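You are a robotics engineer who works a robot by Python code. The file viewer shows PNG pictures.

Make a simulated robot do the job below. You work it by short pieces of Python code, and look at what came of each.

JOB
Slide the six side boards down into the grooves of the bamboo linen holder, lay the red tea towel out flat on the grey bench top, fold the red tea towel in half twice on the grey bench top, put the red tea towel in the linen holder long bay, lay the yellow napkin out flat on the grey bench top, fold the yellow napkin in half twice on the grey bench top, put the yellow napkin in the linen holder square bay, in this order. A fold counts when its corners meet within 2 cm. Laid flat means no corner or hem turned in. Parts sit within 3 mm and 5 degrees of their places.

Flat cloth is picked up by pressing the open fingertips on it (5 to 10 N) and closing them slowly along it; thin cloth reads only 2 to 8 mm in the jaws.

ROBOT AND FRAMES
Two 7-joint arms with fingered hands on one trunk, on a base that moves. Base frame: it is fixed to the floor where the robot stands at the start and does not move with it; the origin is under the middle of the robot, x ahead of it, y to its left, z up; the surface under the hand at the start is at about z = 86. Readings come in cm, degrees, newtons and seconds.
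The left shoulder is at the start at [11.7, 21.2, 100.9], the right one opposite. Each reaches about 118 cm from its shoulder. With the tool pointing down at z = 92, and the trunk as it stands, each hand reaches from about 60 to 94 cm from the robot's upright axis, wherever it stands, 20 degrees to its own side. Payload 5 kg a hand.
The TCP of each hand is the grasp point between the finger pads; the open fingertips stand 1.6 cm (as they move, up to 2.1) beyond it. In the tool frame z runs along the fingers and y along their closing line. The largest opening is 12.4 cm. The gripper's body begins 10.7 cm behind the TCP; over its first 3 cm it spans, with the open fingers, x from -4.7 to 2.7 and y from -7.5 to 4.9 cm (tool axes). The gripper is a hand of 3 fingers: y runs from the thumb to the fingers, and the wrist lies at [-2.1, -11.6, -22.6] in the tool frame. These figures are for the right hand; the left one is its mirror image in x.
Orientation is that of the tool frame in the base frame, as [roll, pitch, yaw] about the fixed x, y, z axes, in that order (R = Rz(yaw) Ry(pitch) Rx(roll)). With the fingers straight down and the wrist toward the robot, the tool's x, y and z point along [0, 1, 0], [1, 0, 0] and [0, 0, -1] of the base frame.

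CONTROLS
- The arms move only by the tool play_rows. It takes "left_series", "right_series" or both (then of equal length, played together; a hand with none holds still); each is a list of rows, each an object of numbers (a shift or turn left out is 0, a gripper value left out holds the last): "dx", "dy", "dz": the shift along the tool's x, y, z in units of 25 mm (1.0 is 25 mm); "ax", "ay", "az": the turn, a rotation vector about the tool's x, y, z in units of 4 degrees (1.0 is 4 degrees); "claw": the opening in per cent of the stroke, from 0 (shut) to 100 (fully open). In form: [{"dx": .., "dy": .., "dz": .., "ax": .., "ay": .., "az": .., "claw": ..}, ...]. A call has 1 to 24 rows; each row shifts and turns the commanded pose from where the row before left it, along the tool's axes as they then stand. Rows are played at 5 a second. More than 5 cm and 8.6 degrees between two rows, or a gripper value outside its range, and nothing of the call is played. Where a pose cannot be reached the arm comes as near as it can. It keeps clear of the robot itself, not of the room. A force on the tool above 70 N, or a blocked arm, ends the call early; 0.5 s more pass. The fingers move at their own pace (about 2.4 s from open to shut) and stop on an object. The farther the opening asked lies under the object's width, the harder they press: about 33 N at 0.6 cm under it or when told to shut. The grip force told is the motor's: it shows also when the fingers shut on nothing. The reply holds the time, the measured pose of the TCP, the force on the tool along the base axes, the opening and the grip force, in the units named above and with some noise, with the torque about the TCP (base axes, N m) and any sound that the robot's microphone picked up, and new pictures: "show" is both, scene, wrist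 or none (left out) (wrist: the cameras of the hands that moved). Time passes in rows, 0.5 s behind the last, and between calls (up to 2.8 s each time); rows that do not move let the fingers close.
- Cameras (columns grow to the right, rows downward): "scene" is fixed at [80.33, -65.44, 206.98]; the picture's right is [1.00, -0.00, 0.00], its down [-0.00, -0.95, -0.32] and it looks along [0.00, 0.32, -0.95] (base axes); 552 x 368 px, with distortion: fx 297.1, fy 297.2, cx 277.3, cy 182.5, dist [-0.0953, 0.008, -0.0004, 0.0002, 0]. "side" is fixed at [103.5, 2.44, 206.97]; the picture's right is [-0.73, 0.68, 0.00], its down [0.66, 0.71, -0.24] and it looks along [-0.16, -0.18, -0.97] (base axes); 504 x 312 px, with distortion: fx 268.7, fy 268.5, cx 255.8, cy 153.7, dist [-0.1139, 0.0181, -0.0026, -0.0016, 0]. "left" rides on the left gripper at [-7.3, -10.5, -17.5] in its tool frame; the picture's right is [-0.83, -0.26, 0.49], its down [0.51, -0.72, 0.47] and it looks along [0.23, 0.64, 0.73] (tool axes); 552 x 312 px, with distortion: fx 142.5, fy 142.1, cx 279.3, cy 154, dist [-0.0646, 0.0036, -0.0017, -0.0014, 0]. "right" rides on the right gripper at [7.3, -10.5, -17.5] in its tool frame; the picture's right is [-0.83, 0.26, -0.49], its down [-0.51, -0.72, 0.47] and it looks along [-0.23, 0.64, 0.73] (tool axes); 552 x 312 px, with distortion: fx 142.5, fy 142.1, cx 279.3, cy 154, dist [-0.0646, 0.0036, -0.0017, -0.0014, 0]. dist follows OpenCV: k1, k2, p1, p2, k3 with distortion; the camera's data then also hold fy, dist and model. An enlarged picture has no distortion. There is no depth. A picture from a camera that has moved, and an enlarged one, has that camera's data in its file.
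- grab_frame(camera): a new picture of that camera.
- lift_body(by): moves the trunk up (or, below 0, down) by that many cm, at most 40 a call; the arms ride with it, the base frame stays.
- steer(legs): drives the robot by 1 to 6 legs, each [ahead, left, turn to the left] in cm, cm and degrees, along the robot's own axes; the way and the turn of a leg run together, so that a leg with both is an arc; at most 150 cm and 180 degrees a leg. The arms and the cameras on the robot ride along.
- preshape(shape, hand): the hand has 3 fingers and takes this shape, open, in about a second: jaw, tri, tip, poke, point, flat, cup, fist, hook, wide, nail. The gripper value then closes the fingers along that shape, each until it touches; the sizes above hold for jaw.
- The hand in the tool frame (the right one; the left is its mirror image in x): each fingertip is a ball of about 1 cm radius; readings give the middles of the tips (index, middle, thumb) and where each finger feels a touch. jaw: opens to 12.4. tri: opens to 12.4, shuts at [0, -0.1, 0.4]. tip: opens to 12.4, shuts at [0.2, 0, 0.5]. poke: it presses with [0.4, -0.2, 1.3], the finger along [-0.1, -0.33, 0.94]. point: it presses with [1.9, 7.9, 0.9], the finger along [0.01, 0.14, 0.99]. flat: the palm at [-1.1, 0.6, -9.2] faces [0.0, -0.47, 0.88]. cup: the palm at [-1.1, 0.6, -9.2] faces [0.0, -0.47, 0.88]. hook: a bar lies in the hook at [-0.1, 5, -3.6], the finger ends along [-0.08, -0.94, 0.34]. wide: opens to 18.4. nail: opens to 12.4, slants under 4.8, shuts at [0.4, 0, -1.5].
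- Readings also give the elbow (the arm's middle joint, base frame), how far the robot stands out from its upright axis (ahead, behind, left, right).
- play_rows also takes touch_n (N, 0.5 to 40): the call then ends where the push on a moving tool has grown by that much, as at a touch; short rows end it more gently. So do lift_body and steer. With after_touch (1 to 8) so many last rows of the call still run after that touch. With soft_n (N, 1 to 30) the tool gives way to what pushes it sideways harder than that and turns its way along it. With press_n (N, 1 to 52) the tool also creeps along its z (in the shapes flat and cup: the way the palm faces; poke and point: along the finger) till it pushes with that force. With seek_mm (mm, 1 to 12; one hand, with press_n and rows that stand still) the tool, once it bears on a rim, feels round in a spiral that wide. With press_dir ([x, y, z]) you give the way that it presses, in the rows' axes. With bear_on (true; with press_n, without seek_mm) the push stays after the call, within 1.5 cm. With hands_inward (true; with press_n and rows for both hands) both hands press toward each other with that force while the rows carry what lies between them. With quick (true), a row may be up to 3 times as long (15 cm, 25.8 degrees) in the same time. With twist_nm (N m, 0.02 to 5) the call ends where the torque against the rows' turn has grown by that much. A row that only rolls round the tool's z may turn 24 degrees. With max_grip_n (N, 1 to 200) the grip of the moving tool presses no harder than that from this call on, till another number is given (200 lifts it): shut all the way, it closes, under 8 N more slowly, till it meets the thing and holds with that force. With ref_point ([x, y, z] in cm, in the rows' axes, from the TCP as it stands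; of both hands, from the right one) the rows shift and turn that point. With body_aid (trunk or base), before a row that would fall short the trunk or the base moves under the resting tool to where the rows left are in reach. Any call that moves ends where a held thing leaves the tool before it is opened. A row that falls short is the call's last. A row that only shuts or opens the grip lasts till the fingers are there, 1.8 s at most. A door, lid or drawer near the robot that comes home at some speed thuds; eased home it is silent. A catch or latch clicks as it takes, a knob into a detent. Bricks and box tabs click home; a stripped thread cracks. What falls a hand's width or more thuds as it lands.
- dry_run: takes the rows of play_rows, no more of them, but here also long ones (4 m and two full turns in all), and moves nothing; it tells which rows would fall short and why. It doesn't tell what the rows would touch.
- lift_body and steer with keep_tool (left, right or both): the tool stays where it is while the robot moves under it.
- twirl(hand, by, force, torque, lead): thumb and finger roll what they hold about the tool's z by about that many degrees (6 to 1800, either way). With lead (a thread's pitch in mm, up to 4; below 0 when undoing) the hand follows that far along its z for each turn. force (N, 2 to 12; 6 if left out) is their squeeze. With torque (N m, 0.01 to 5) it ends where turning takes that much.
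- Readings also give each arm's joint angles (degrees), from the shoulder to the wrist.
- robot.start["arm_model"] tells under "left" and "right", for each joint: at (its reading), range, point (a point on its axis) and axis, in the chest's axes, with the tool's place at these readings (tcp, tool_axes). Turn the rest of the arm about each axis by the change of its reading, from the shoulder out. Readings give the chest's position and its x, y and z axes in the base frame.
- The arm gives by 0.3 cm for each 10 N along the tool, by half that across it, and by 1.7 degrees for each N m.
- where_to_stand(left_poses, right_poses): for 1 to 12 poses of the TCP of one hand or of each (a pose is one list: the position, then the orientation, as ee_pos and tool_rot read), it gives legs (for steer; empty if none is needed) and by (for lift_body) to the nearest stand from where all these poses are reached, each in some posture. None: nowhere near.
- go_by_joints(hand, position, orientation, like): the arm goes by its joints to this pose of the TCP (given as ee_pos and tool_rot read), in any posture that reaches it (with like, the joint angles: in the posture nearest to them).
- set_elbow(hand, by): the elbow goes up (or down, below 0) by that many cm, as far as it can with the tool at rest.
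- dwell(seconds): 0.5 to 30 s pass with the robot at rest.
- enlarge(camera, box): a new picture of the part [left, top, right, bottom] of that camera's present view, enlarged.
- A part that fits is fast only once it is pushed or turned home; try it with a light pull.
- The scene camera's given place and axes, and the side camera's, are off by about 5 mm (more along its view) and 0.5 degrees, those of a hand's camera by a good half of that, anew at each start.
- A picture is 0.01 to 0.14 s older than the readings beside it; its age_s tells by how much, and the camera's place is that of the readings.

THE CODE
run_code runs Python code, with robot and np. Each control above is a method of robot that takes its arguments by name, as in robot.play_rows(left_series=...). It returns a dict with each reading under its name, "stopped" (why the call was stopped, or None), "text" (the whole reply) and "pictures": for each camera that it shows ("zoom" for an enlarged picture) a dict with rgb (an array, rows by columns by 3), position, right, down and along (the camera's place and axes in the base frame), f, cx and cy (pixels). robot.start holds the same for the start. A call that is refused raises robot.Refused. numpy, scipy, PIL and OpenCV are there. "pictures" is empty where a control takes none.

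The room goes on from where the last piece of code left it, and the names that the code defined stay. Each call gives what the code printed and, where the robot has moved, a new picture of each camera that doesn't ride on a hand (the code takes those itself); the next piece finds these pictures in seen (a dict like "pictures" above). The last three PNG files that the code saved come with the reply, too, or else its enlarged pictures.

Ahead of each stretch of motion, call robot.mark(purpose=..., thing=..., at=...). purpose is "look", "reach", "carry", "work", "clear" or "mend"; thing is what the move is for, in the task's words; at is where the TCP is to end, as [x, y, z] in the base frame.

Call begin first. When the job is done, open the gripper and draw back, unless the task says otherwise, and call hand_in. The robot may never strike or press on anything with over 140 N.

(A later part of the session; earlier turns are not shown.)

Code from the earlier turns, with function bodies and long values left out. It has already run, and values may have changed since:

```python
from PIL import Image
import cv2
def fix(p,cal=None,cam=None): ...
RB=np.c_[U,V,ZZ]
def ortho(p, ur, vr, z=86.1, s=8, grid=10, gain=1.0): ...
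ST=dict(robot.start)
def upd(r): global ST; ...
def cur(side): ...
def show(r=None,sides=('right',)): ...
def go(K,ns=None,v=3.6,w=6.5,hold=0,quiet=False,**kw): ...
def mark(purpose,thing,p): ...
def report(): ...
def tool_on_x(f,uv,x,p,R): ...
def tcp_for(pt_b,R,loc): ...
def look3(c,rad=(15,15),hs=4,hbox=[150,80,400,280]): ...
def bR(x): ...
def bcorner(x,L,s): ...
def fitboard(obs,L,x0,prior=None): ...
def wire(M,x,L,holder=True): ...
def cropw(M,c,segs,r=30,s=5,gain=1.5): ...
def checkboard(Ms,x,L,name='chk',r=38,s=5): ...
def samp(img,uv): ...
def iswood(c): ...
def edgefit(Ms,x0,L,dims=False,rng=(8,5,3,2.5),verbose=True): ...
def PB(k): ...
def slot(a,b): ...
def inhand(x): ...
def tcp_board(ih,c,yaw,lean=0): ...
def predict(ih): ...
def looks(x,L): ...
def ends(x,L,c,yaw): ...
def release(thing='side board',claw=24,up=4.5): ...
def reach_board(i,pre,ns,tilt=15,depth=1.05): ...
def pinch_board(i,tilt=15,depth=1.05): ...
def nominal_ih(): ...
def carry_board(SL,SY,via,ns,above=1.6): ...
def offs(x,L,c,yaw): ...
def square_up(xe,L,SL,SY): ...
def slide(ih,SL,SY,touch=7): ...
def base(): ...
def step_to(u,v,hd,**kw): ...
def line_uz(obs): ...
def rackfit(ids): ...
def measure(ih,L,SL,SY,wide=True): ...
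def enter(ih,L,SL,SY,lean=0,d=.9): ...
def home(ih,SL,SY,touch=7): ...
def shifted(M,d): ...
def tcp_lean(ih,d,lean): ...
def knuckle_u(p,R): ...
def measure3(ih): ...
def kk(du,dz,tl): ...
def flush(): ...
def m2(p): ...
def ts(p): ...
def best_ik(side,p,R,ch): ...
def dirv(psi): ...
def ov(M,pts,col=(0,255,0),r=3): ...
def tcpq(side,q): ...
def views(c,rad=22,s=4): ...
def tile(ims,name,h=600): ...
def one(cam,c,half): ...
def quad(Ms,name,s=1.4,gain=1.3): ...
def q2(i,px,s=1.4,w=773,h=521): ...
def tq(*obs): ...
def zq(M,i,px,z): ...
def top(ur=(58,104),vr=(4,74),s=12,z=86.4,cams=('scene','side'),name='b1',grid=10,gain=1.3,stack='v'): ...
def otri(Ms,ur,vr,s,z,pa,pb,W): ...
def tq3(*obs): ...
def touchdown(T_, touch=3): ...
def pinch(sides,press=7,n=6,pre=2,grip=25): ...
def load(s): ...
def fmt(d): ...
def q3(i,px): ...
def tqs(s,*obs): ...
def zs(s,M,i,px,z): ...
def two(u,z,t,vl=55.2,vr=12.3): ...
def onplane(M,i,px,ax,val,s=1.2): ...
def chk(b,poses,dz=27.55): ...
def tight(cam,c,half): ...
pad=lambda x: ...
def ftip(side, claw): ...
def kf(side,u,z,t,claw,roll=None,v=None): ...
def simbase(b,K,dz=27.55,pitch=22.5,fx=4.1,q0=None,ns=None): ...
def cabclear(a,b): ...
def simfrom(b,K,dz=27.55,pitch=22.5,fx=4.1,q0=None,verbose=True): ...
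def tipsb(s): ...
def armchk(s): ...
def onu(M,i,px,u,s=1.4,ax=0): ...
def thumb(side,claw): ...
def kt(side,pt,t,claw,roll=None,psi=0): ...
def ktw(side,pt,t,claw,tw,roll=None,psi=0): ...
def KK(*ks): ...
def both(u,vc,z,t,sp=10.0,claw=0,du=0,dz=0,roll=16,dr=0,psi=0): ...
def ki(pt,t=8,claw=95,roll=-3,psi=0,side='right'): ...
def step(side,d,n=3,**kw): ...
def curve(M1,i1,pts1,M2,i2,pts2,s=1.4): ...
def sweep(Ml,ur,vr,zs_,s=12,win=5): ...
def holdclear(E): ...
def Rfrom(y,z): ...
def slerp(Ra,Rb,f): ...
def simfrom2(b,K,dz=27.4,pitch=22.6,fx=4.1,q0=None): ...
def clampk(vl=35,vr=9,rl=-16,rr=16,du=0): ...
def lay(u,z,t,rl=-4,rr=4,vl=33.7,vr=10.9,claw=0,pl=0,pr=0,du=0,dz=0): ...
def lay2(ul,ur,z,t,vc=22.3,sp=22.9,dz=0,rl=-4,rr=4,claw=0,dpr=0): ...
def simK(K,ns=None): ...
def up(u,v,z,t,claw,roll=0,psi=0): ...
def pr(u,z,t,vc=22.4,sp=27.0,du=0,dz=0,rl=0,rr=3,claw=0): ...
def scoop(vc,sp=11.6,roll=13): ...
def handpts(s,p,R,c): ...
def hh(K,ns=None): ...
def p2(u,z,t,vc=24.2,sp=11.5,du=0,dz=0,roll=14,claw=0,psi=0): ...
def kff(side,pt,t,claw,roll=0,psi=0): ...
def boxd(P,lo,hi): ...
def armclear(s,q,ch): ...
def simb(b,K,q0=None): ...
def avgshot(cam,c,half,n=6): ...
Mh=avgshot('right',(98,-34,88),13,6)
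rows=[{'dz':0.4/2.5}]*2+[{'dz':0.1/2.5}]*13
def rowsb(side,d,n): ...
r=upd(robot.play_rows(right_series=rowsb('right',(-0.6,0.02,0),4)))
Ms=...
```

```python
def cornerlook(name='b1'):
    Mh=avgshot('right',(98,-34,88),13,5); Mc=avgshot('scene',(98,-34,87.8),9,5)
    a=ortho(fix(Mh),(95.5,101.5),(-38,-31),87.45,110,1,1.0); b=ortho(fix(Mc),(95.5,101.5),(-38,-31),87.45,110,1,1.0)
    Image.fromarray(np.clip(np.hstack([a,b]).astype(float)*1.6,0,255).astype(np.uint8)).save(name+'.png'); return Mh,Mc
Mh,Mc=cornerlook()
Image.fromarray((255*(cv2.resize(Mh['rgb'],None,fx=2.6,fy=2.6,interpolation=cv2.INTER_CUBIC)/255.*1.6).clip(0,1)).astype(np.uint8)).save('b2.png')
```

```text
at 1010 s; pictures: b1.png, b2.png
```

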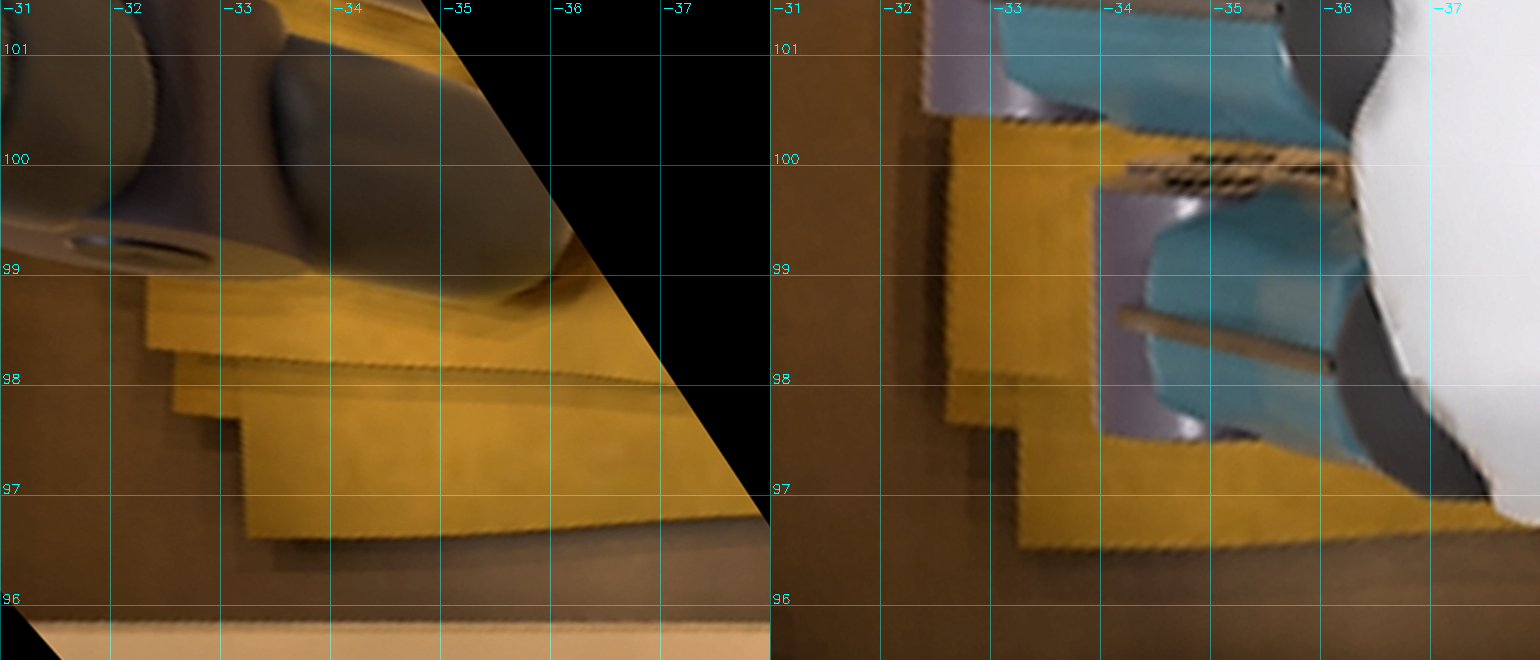

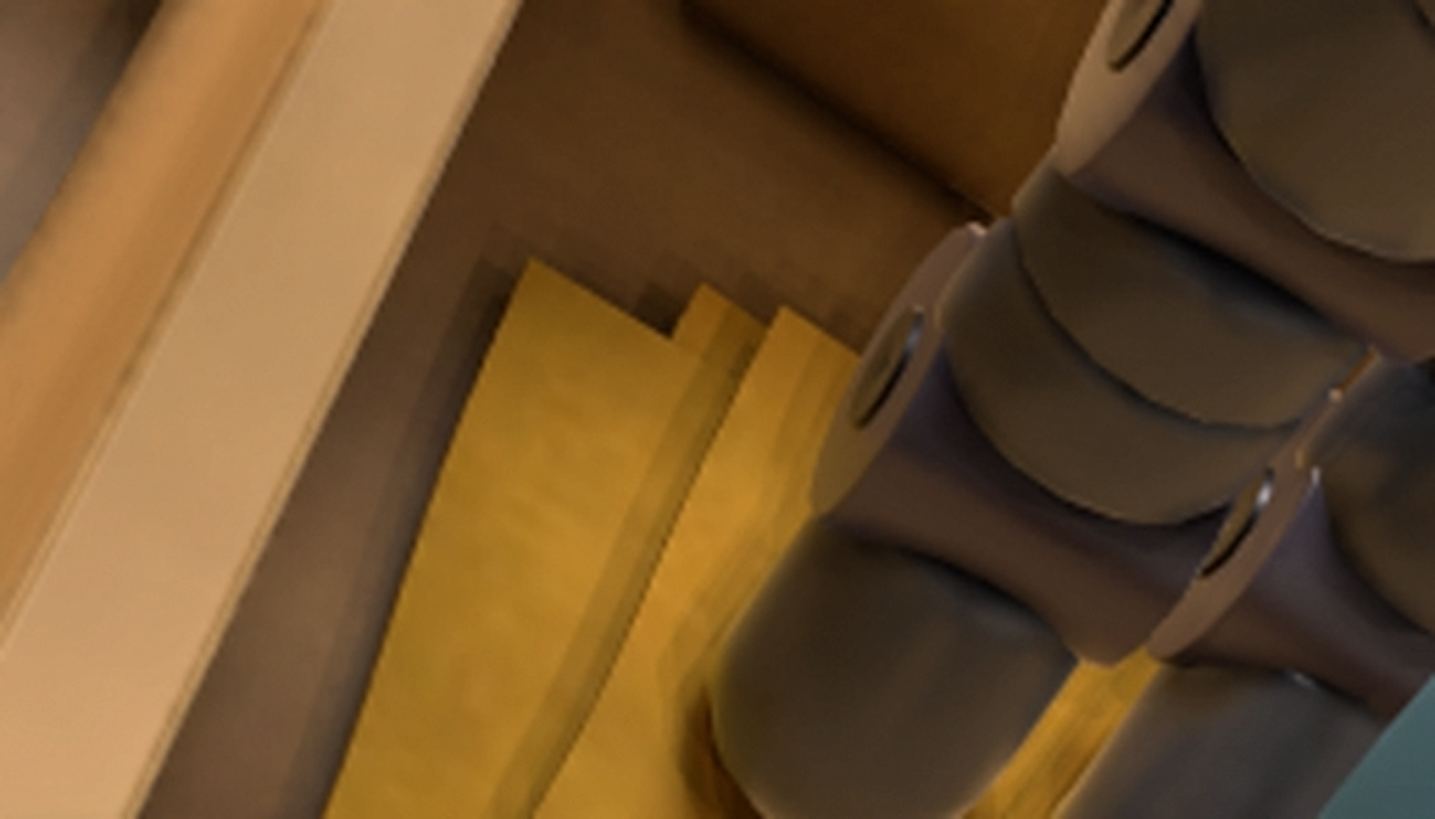

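```python
mark('mend','yellow napkin',(99.35,-40.37,89.05))
r=upd(robot.play_rows(right_series=rowsb('right',(-0.9,0.03,0),5))); show(r,('right',))
print(tipsb('right'))
Ms=[one('scene',(102,-40.5,90),32),one('side',(102,-40.5,90),28),tight('right',(98,-34,88),26),tight('right',(98,-45,88),32)]
quad(Ms,'b2',gain=1.4)
Mh,Mc=cornerlook()
```

```text
| right joints allow a turn about the tool's z of: [230.0, -60.0]
  | stops so far: 1, the hardest at 90 N
right t 1011.1 p [ 99.33 -40.32  89.05] psi/tilt/roll [89.94  1.   -2.1 ] F [1.39 0.   1.8 ] T [-0.09 -0.02  0.03] w 6.8 gf 0.1
   tips [[0.78, 4.37, 0.49], [-1.56, 4.44, 0.31], [-0.09, -4.53, 0.38]] q [90.3, 22.7, -70.5, 63.4, 97.9, -66.3, -59.5] elbow [ 63.85 -76.58 112.85]
[[ 98.58 -35.94  88.61]
 [100.91 -35.88  88.87]
 [ 99.43 -44.84  88.59]]
tile 773 521 scale 1.4
at 1011 s; pictures: scene, side, b2.png, b1.png
```

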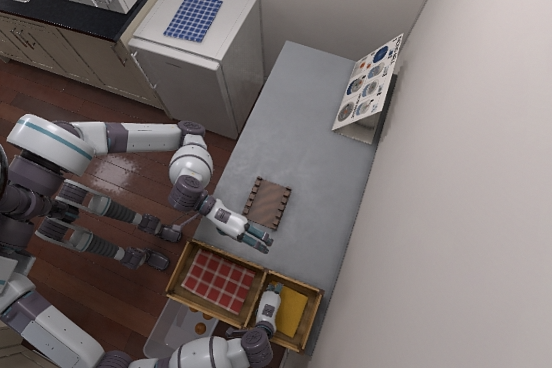

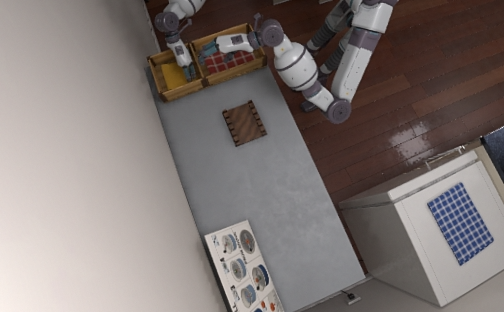

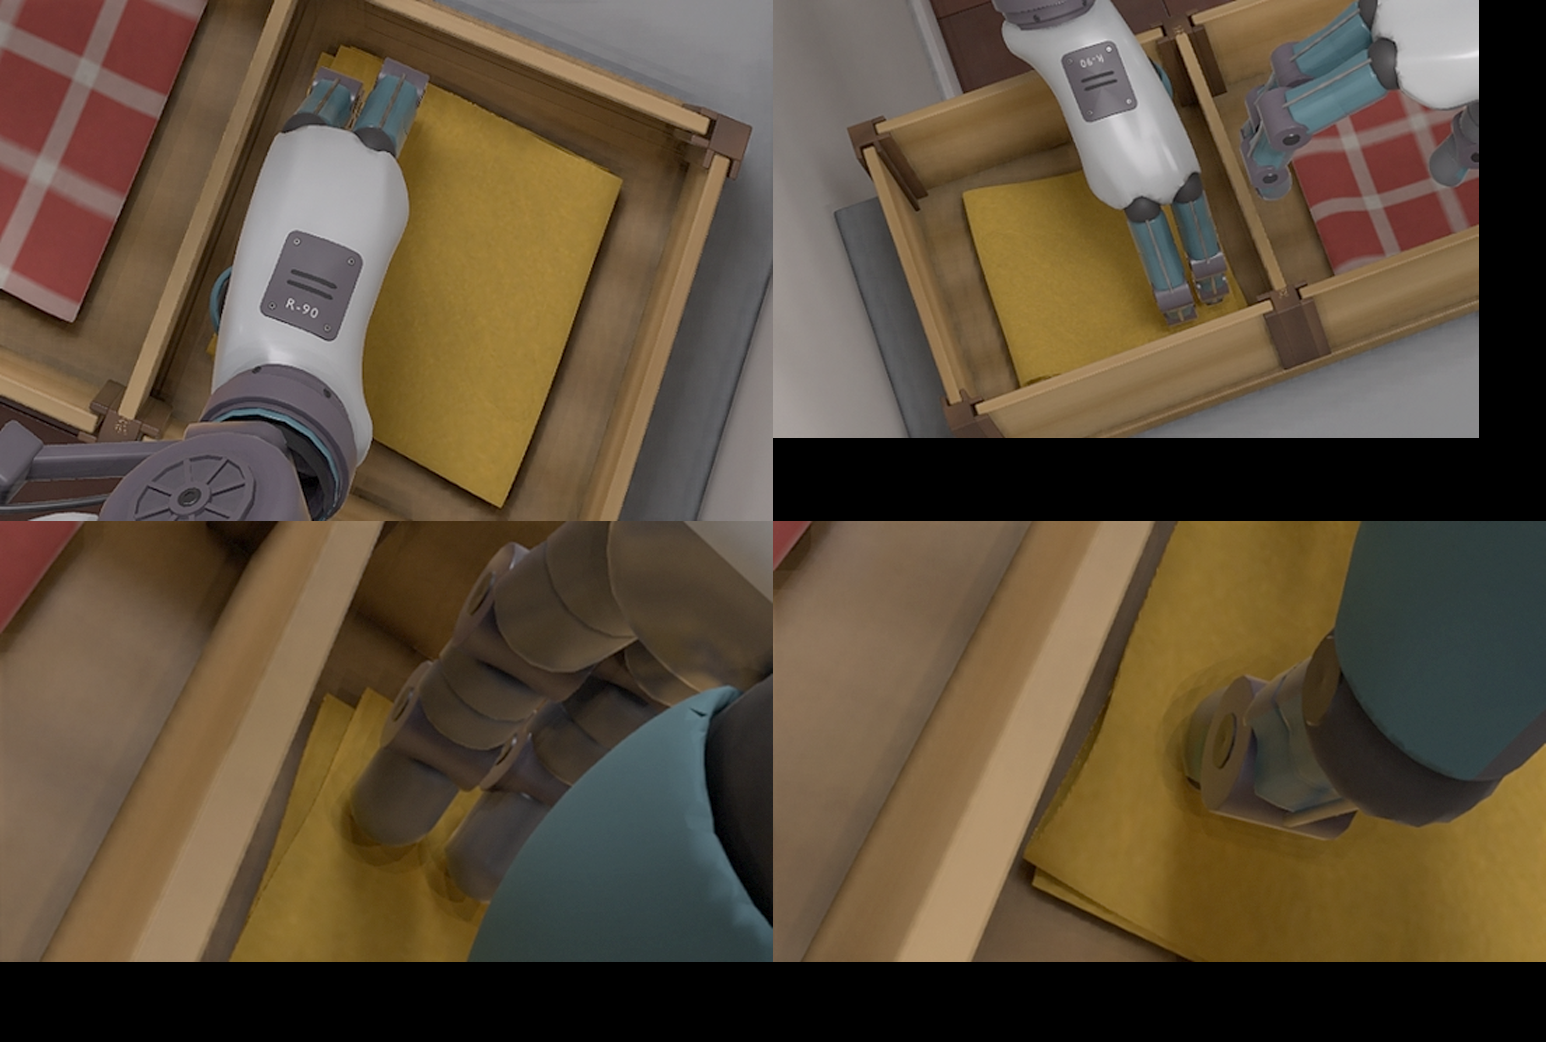

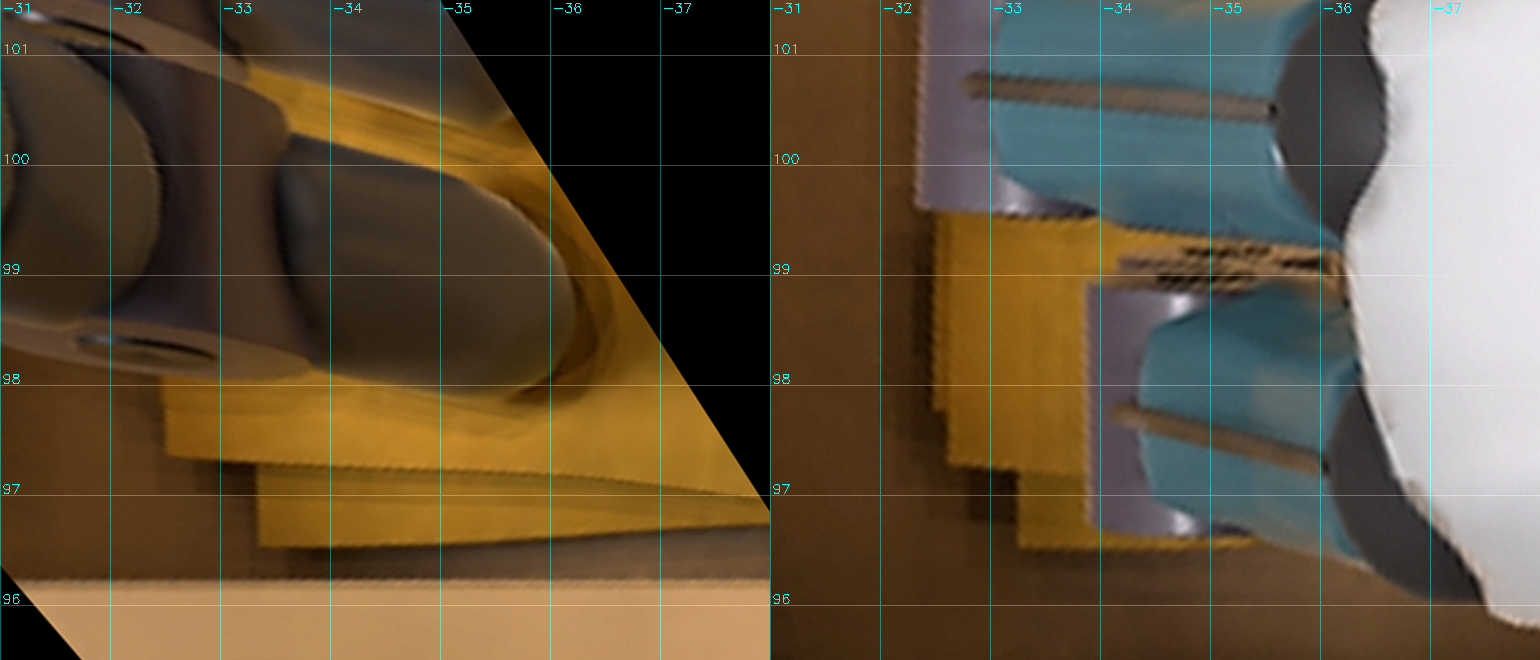

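```python
mark('clear','yellow napkin',(100.5,-41.5,99))
K={'right':[up(99.4,-40.35,90.2,1.0,55,-2,90),up(100.8,-41.0,99,1.3,60,-2,88)]}
simK(K,[2,4])
r=go(K,ns=[2,4])
Mh=avgshot('right',(98,-34,87.6),11,5); Mc=avgshot('scene',(98,-34,87.8),9,6)
a=ortho(fix(Mh),(95.5,101.5),(-38,-31),87.45,110,100,1.0); b=ortho(fix(Mc),(95.5,101.5),(-38,-31),87.45,110,100,1.0)
Image.fromarray(np.clip(np.hstack([a,b]).astype(float)*1.6,0,255).astype(np.uint8)).save('b1.png')
Ms=[one('scene',(102,-40.5,90),32),one('side',(102,-40.5,90),28),tight('right',(98,-34,88),22),tight('right',(99,-43,88),32)]
quad(Ms,'b2',gain=1.4)
```

```text
right [2 4] err 0.00 marg 42 cab 125.4 hold 30 [ 94.  23. -65.  65.  96. -73. -54.] [ 65. -77. 116.]
  | right joints allow a turn about the tool's z of: [230.0, -60.0]
  | stops so far: 1, the hardest at 90 N
right t 1012.8 p [101.03 -41.22  99.05] psi/tilt/roll [88.05  1.3  -2.2 ] F [ 0.94 -0.49 -0.5 ] T [ 0.01  0.   -0.01] w 7.27 gf 0.1
   tips [[0.8, 4.58, 0.58], [-1.55, 4.6, 0.39], [-0.01, -4.84, 0.31]] q [95.7, 23.5, -68.1, 65.0, 98.7, -71.0, -54.2] elbow [ 64.93 -77.24 117.38]
tile 773 521 scale 1.4
at 1013 s; pictures: scene, side, b1.png, b2.png
```

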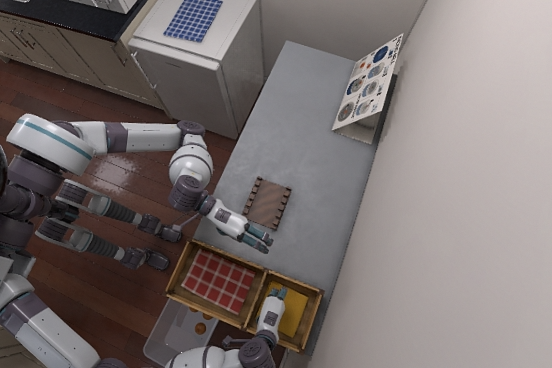

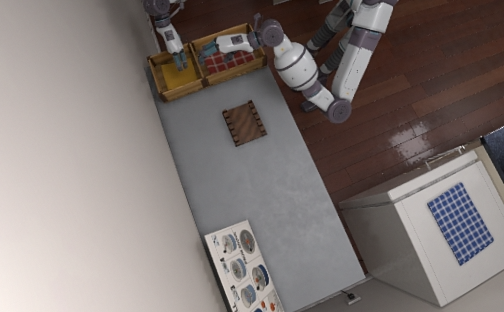

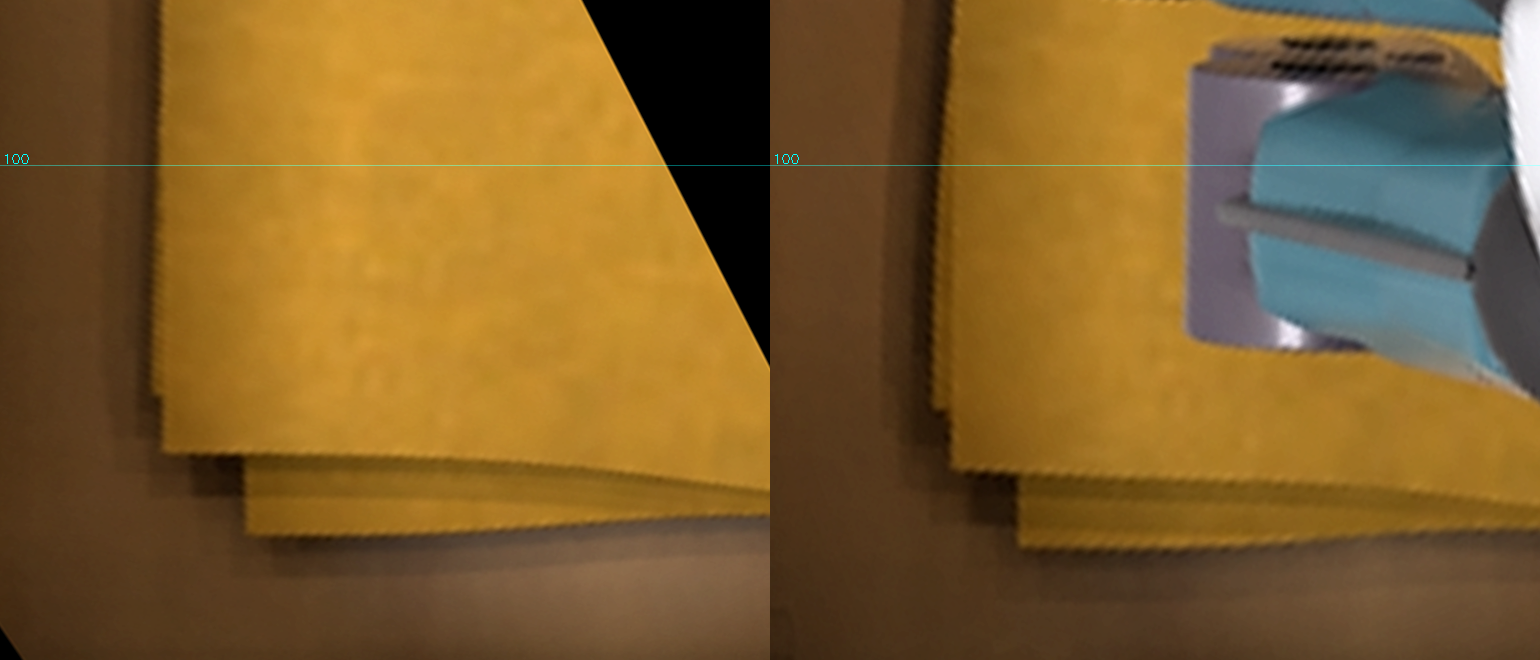

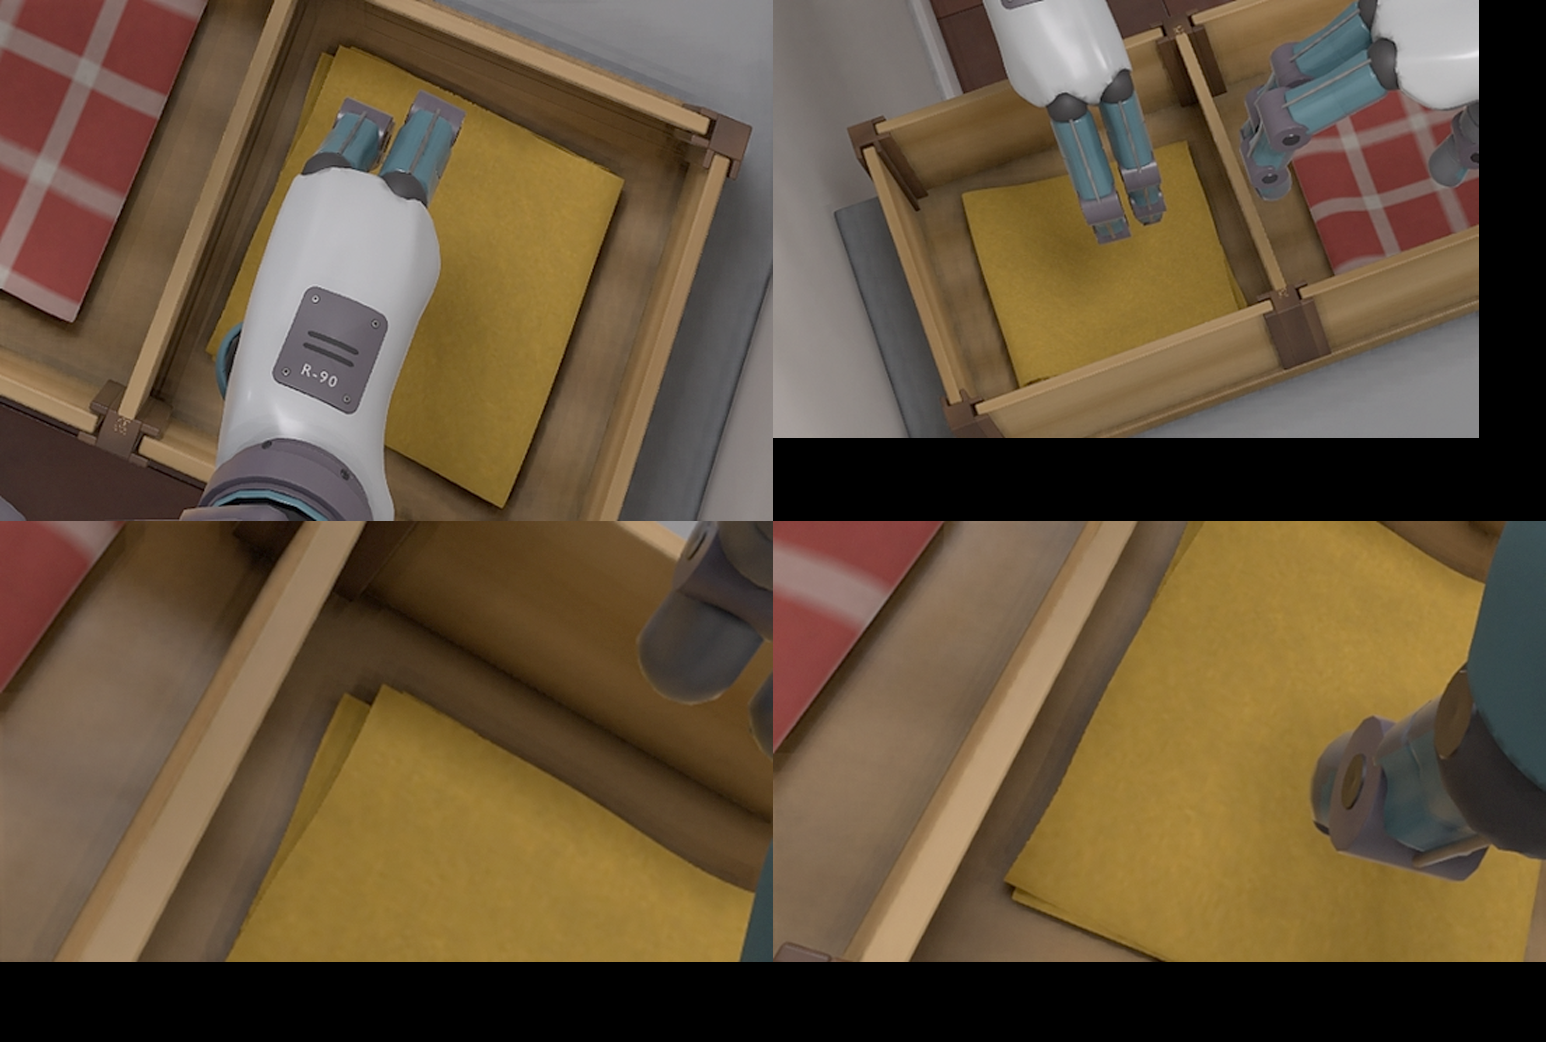

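```python
K={'right':[up(98,-47,108,10,80,0,72),up(89,-58,116,25,100,5,40)]}
ns=[4,6]
simK(K,ns); pl,Rl=cur('left'); tr=hh({'right':K['right'],'left':[(pl,Rl,75)]*2},ns)
mark('clear','yellow napkin',(89,-58,116))
r=go(K,ns=ns)
Mt=top((59,119),(-55,-26),s=24,z=87.6,stack='v',name='b1',grid=5)
```

```text
right [4 6] err 0.00 marg 31 cab 129.2 hold 33 [ 84.  61. -52. 113.  80. -45.   8.] [  45. -102.  119.]
hand-hand gap [13.7 13.8 14.  13.8 14.4 15.8 17.9 20.5 23.  24.9 25.8] worst [13.69  2.    7.  ]
  | right joints allow a turn about the tool's z of: [150.0, -180.0]
  | stops so far: 1, the hardest at 90 N
right t 1015.2 p [ 88.76 -57.76 115.94] psi/tilt/roll [40.   25.02  4.97] F [ 0.18  0.93 -0.6 ] T [-0.03  0.02 -0.02] w 11.55 gf 0.0
   tips [[0.94, 7.03, 0.38], [-1.61, 7.1, 0.49], [0.03, -7.12, 0.25]] q [89.2, 63.2, -58.6, 113.5, 81.1, -41.6, 9.0] elbow [  44.46 -102.83  121.06]
at 1016 s; pictures: scene, side
```

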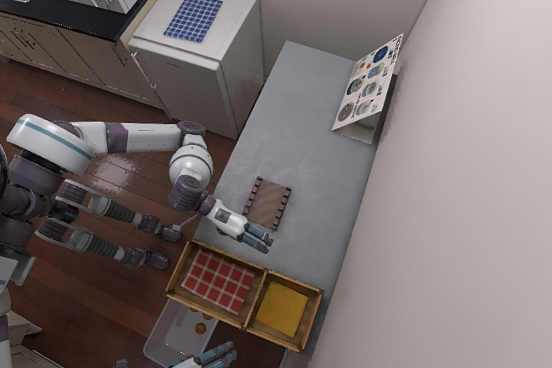

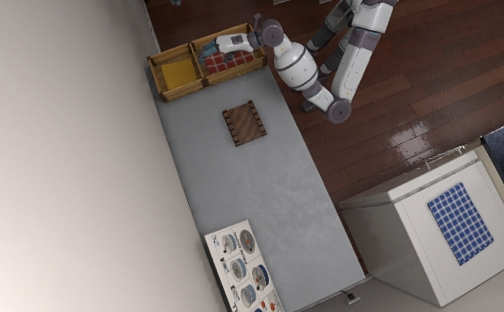

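```python
Ma=avgshot('scene',(78,-40.7,88),42,3); Mb=avgshot('scene',(105,-40.7,88),32,3)
a=ortho(fix(Ma),(59,97),(-55,-26),87.6,22,5,1.3); b=ortho(fix(Mb),(91,119),(-55,-26),87.6,22,5,1.3)
H=max(a.shape[0],b.shape[0]); pad=lambda x: np.pad(x,((0,H-x.shape[0]),(0,0),(0,0)))
Image.fromarray(np.hstack([pad(a),pad(b)])).save('b1.png')
s0=robot.start['pictures']; 
rowsim=[]
for cam in ('scene','side'):
    g=robot.grab_frame(camera=cam)['pictures'][cam]['rgb']
    im=np.hstack([s0[cam]['rgb'],g]); im=cv2.resize(im,(1560,int(im.shape[0]*1560/im.shape[1])),interpolation=cv2.INTER_CUBIC); rowsim.append(im)
Image.fromarray(np.vstack(rowsim)).save('b2.png')
Ms=[one('side',(88,-40.7,90),46),one('left',(85,-40,90),80),one('right',(90,-40,90),90),tight('scene',(68,-35,88),18)]
quad(Ms,'b3',gain=1.3)
```

```text
tile 773 521 scale 1.4
at 1020 s; pictures: b1.png, b2.png, b3.png
```

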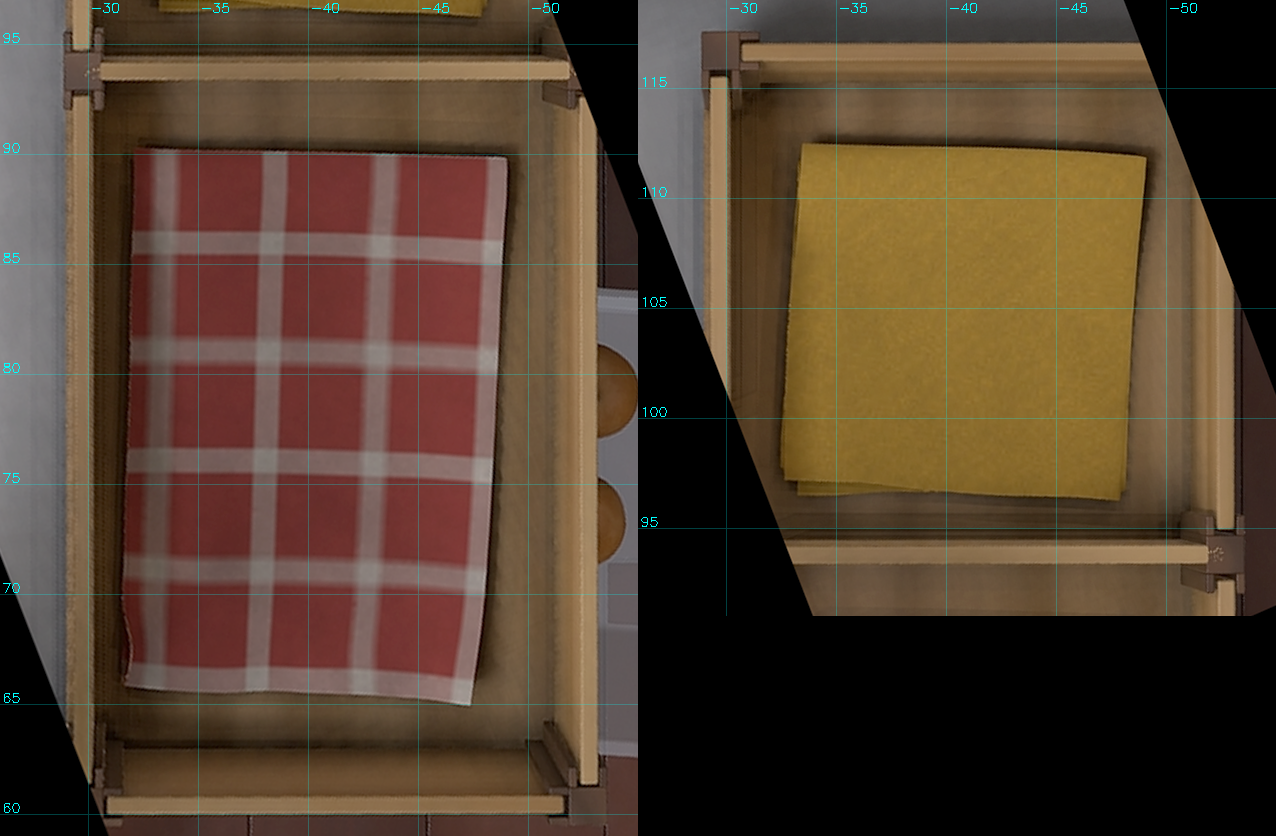

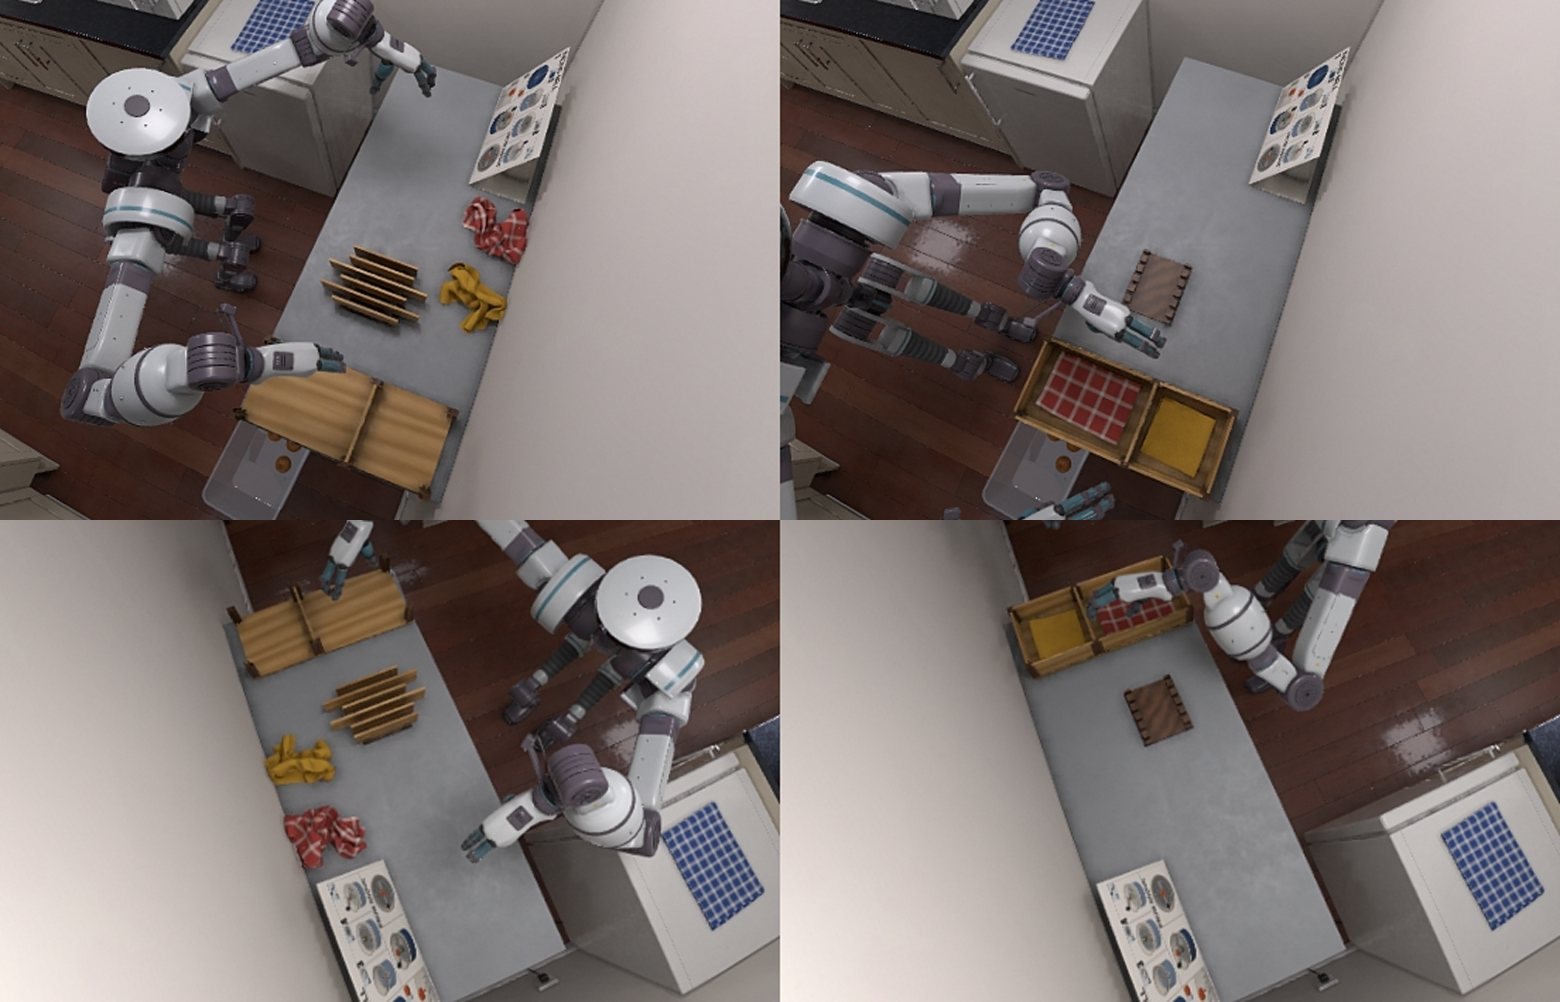

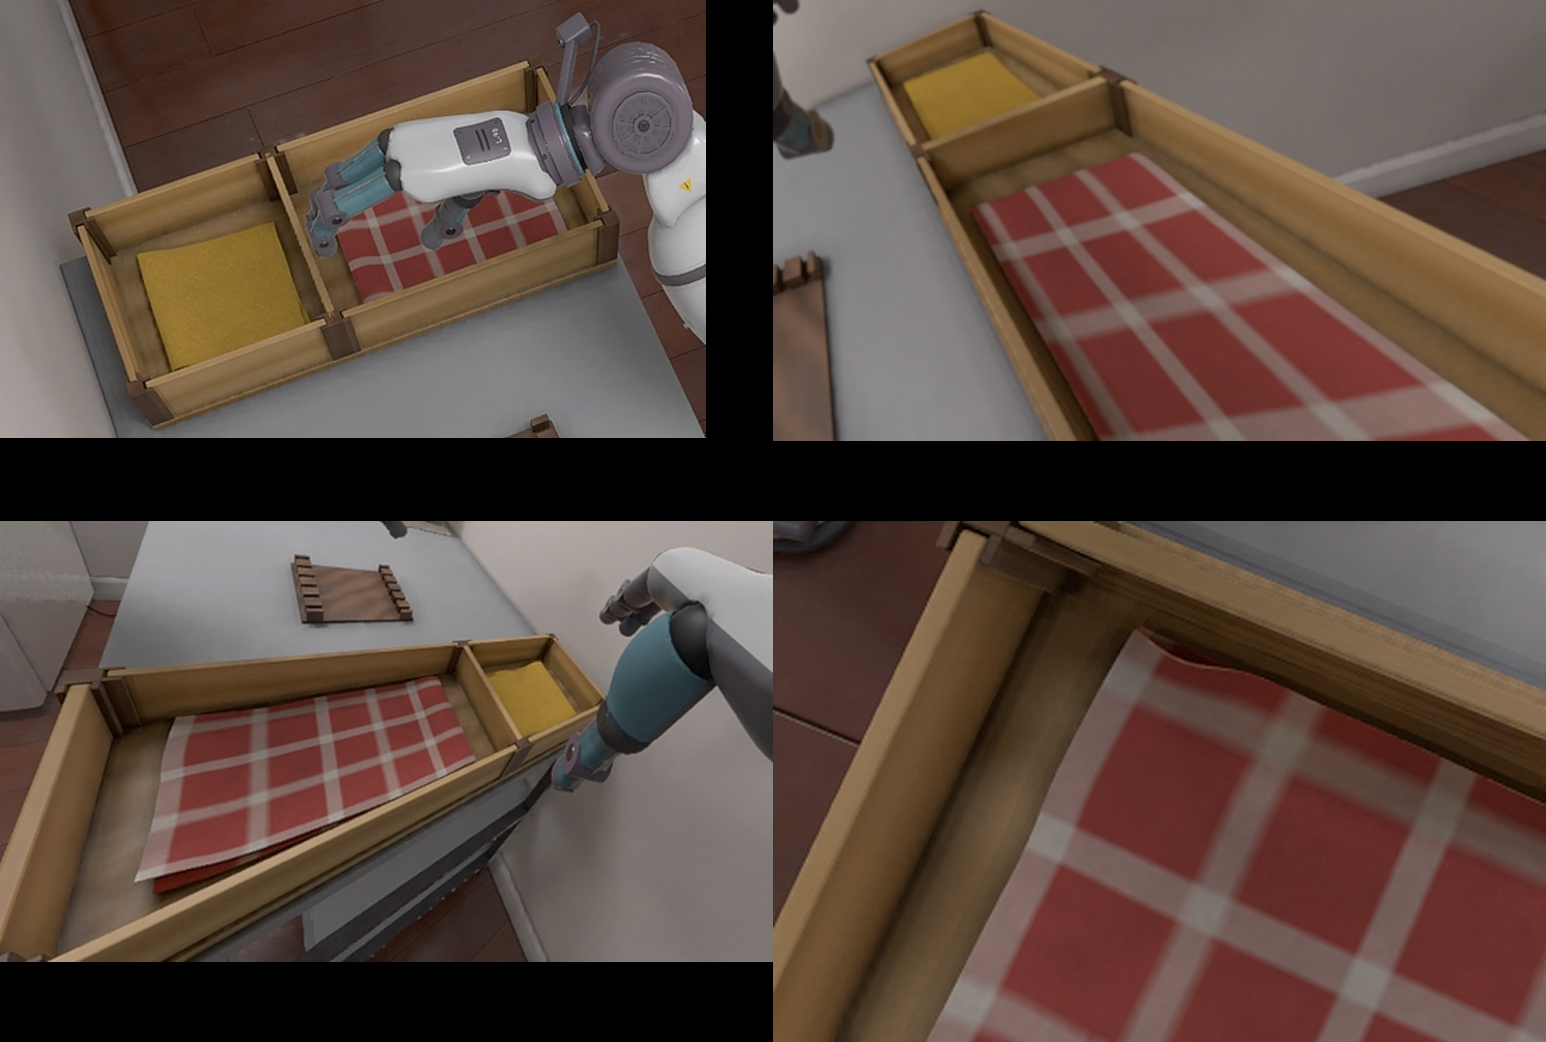

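```python
Ms=[tight('right',(66.5,-46.5,88),14),tight('right',(66.5,-32.5,88),11),tight('scene',(66.5,-46.5,88),10),tight('scene',(98,-34,87.8),9)]
quad(Ms,'b1',gain=1.5)
r=upd(robot.dwell(seconds=0.5)) if False else None
for s in ('left','right'): print(s,cur(s)[0].round(1),ST[s+'_grip_width'],ST[s+'_force'])
```

```text
tile 773 521 scale 1.4
left [ 87.9 -24.2 114.3] 9.02 [0.1, -0.4, -0.8]
right [ 88.8 -57.8 115.9] 11.55 [0.5, 0.8, -0.6]
at 1022 s; pictures: b1.png
```

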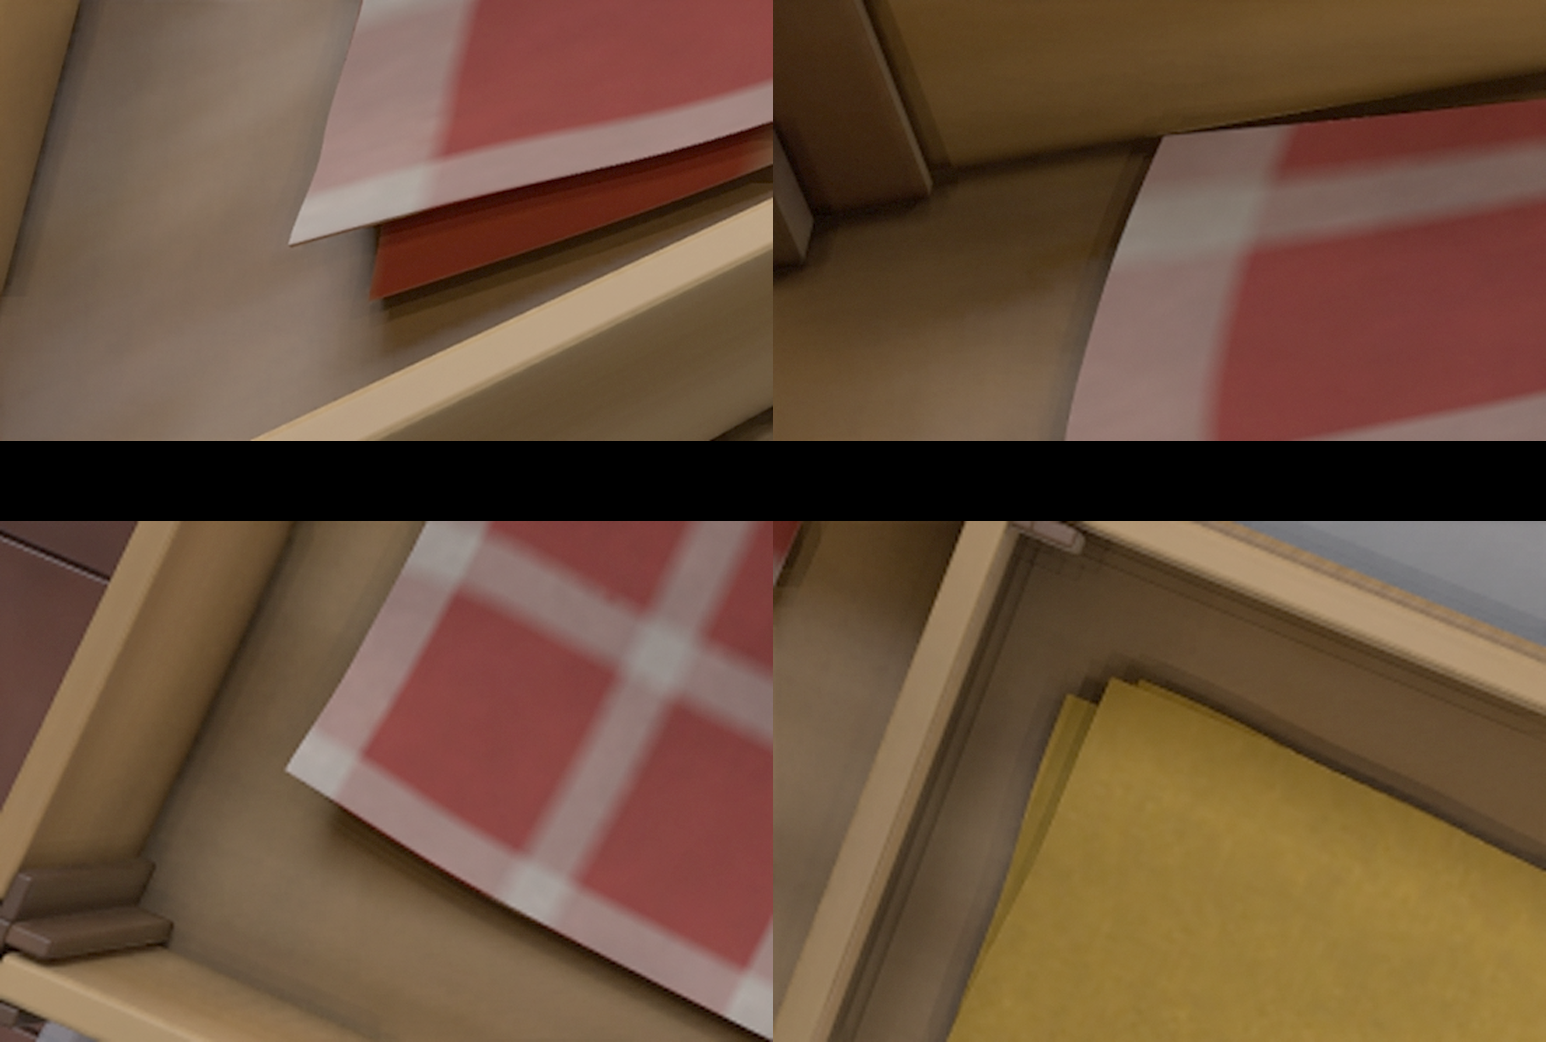

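```python
Tp=tqs(1.4,(Ms[0],0,(289,246)),(Ms[2],2,(286,769))); print('top',Tp)
for z in (87.3,87.45,87.6,87.8): 
    L=zs(1.4,Ms[0],0,(370,298),z); print(z,L.round(2),np.linalg.norm(L-Tp[0]).round(2))
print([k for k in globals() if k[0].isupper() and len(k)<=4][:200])
M2=[avgshot('right',(67,-46.8,88),8,4),avgshot('side',(67,-46.5,88),8,2),tight('scene',(67,-32.5,88),8),tight('right',(88,-47,88),16)]
quad(M2,'b1',gain=1.6)
M3=[tight('scene',(89,-33,88),9),tight('scene',(89,-48,88),9),tight('left',(89,-34,88),14),tight('left',(89,-47,88),14)]
quad(M3,'b2',gain=1.6)
```

```text
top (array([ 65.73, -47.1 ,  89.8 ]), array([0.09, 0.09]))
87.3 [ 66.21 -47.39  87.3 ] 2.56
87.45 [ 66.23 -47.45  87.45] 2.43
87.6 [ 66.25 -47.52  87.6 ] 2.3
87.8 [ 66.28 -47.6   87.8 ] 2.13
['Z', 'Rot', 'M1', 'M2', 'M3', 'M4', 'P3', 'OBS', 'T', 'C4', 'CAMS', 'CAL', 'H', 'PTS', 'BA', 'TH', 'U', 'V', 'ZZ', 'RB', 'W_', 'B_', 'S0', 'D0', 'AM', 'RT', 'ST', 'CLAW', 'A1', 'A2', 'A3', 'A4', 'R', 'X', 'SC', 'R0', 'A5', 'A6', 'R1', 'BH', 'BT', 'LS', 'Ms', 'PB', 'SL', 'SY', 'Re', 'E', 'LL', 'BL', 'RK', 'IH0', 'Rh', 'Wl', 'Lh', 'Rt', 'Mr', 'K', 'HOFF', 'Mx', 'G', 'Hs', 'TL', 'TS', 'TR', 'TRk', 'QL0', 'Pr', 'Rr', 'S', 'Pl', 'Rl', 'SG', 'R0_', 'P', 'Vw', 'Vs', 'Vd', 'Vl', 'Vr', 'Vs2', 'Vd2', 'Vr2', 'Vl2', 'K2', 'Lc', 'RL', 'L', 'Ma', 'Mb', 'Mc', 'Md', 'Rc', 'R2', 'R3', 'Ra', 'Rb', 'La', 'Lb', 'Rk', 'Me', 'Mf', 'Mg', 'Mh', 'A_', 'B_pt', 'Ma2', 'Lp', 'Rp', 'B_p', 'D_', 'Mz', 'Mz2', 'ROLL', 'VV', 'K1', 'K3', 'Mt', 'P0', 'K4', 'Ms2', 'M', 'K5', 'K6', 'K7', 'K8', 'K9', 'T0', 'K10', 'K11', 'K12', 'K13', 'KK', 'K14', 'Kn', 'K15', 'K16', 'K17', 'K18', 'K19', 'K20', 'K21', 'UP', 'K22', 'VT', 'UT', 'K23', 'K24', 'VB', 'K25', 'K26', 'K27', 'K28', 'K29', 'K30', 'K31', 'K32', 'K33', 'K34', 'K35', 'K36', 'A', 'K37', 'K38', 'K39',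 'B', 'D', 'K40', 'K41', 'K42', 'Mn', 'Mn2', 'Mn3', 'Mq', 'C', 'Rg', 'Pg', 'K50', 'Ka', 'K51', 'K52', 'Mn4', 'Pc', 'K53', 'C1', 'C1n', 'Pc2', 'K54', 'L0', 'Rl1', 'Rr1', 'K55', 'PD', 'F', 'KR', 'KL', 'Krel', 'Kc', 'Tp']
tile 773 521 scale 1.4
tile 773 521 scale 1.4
at 1027 s; pictures: b1.png, b2.png
```

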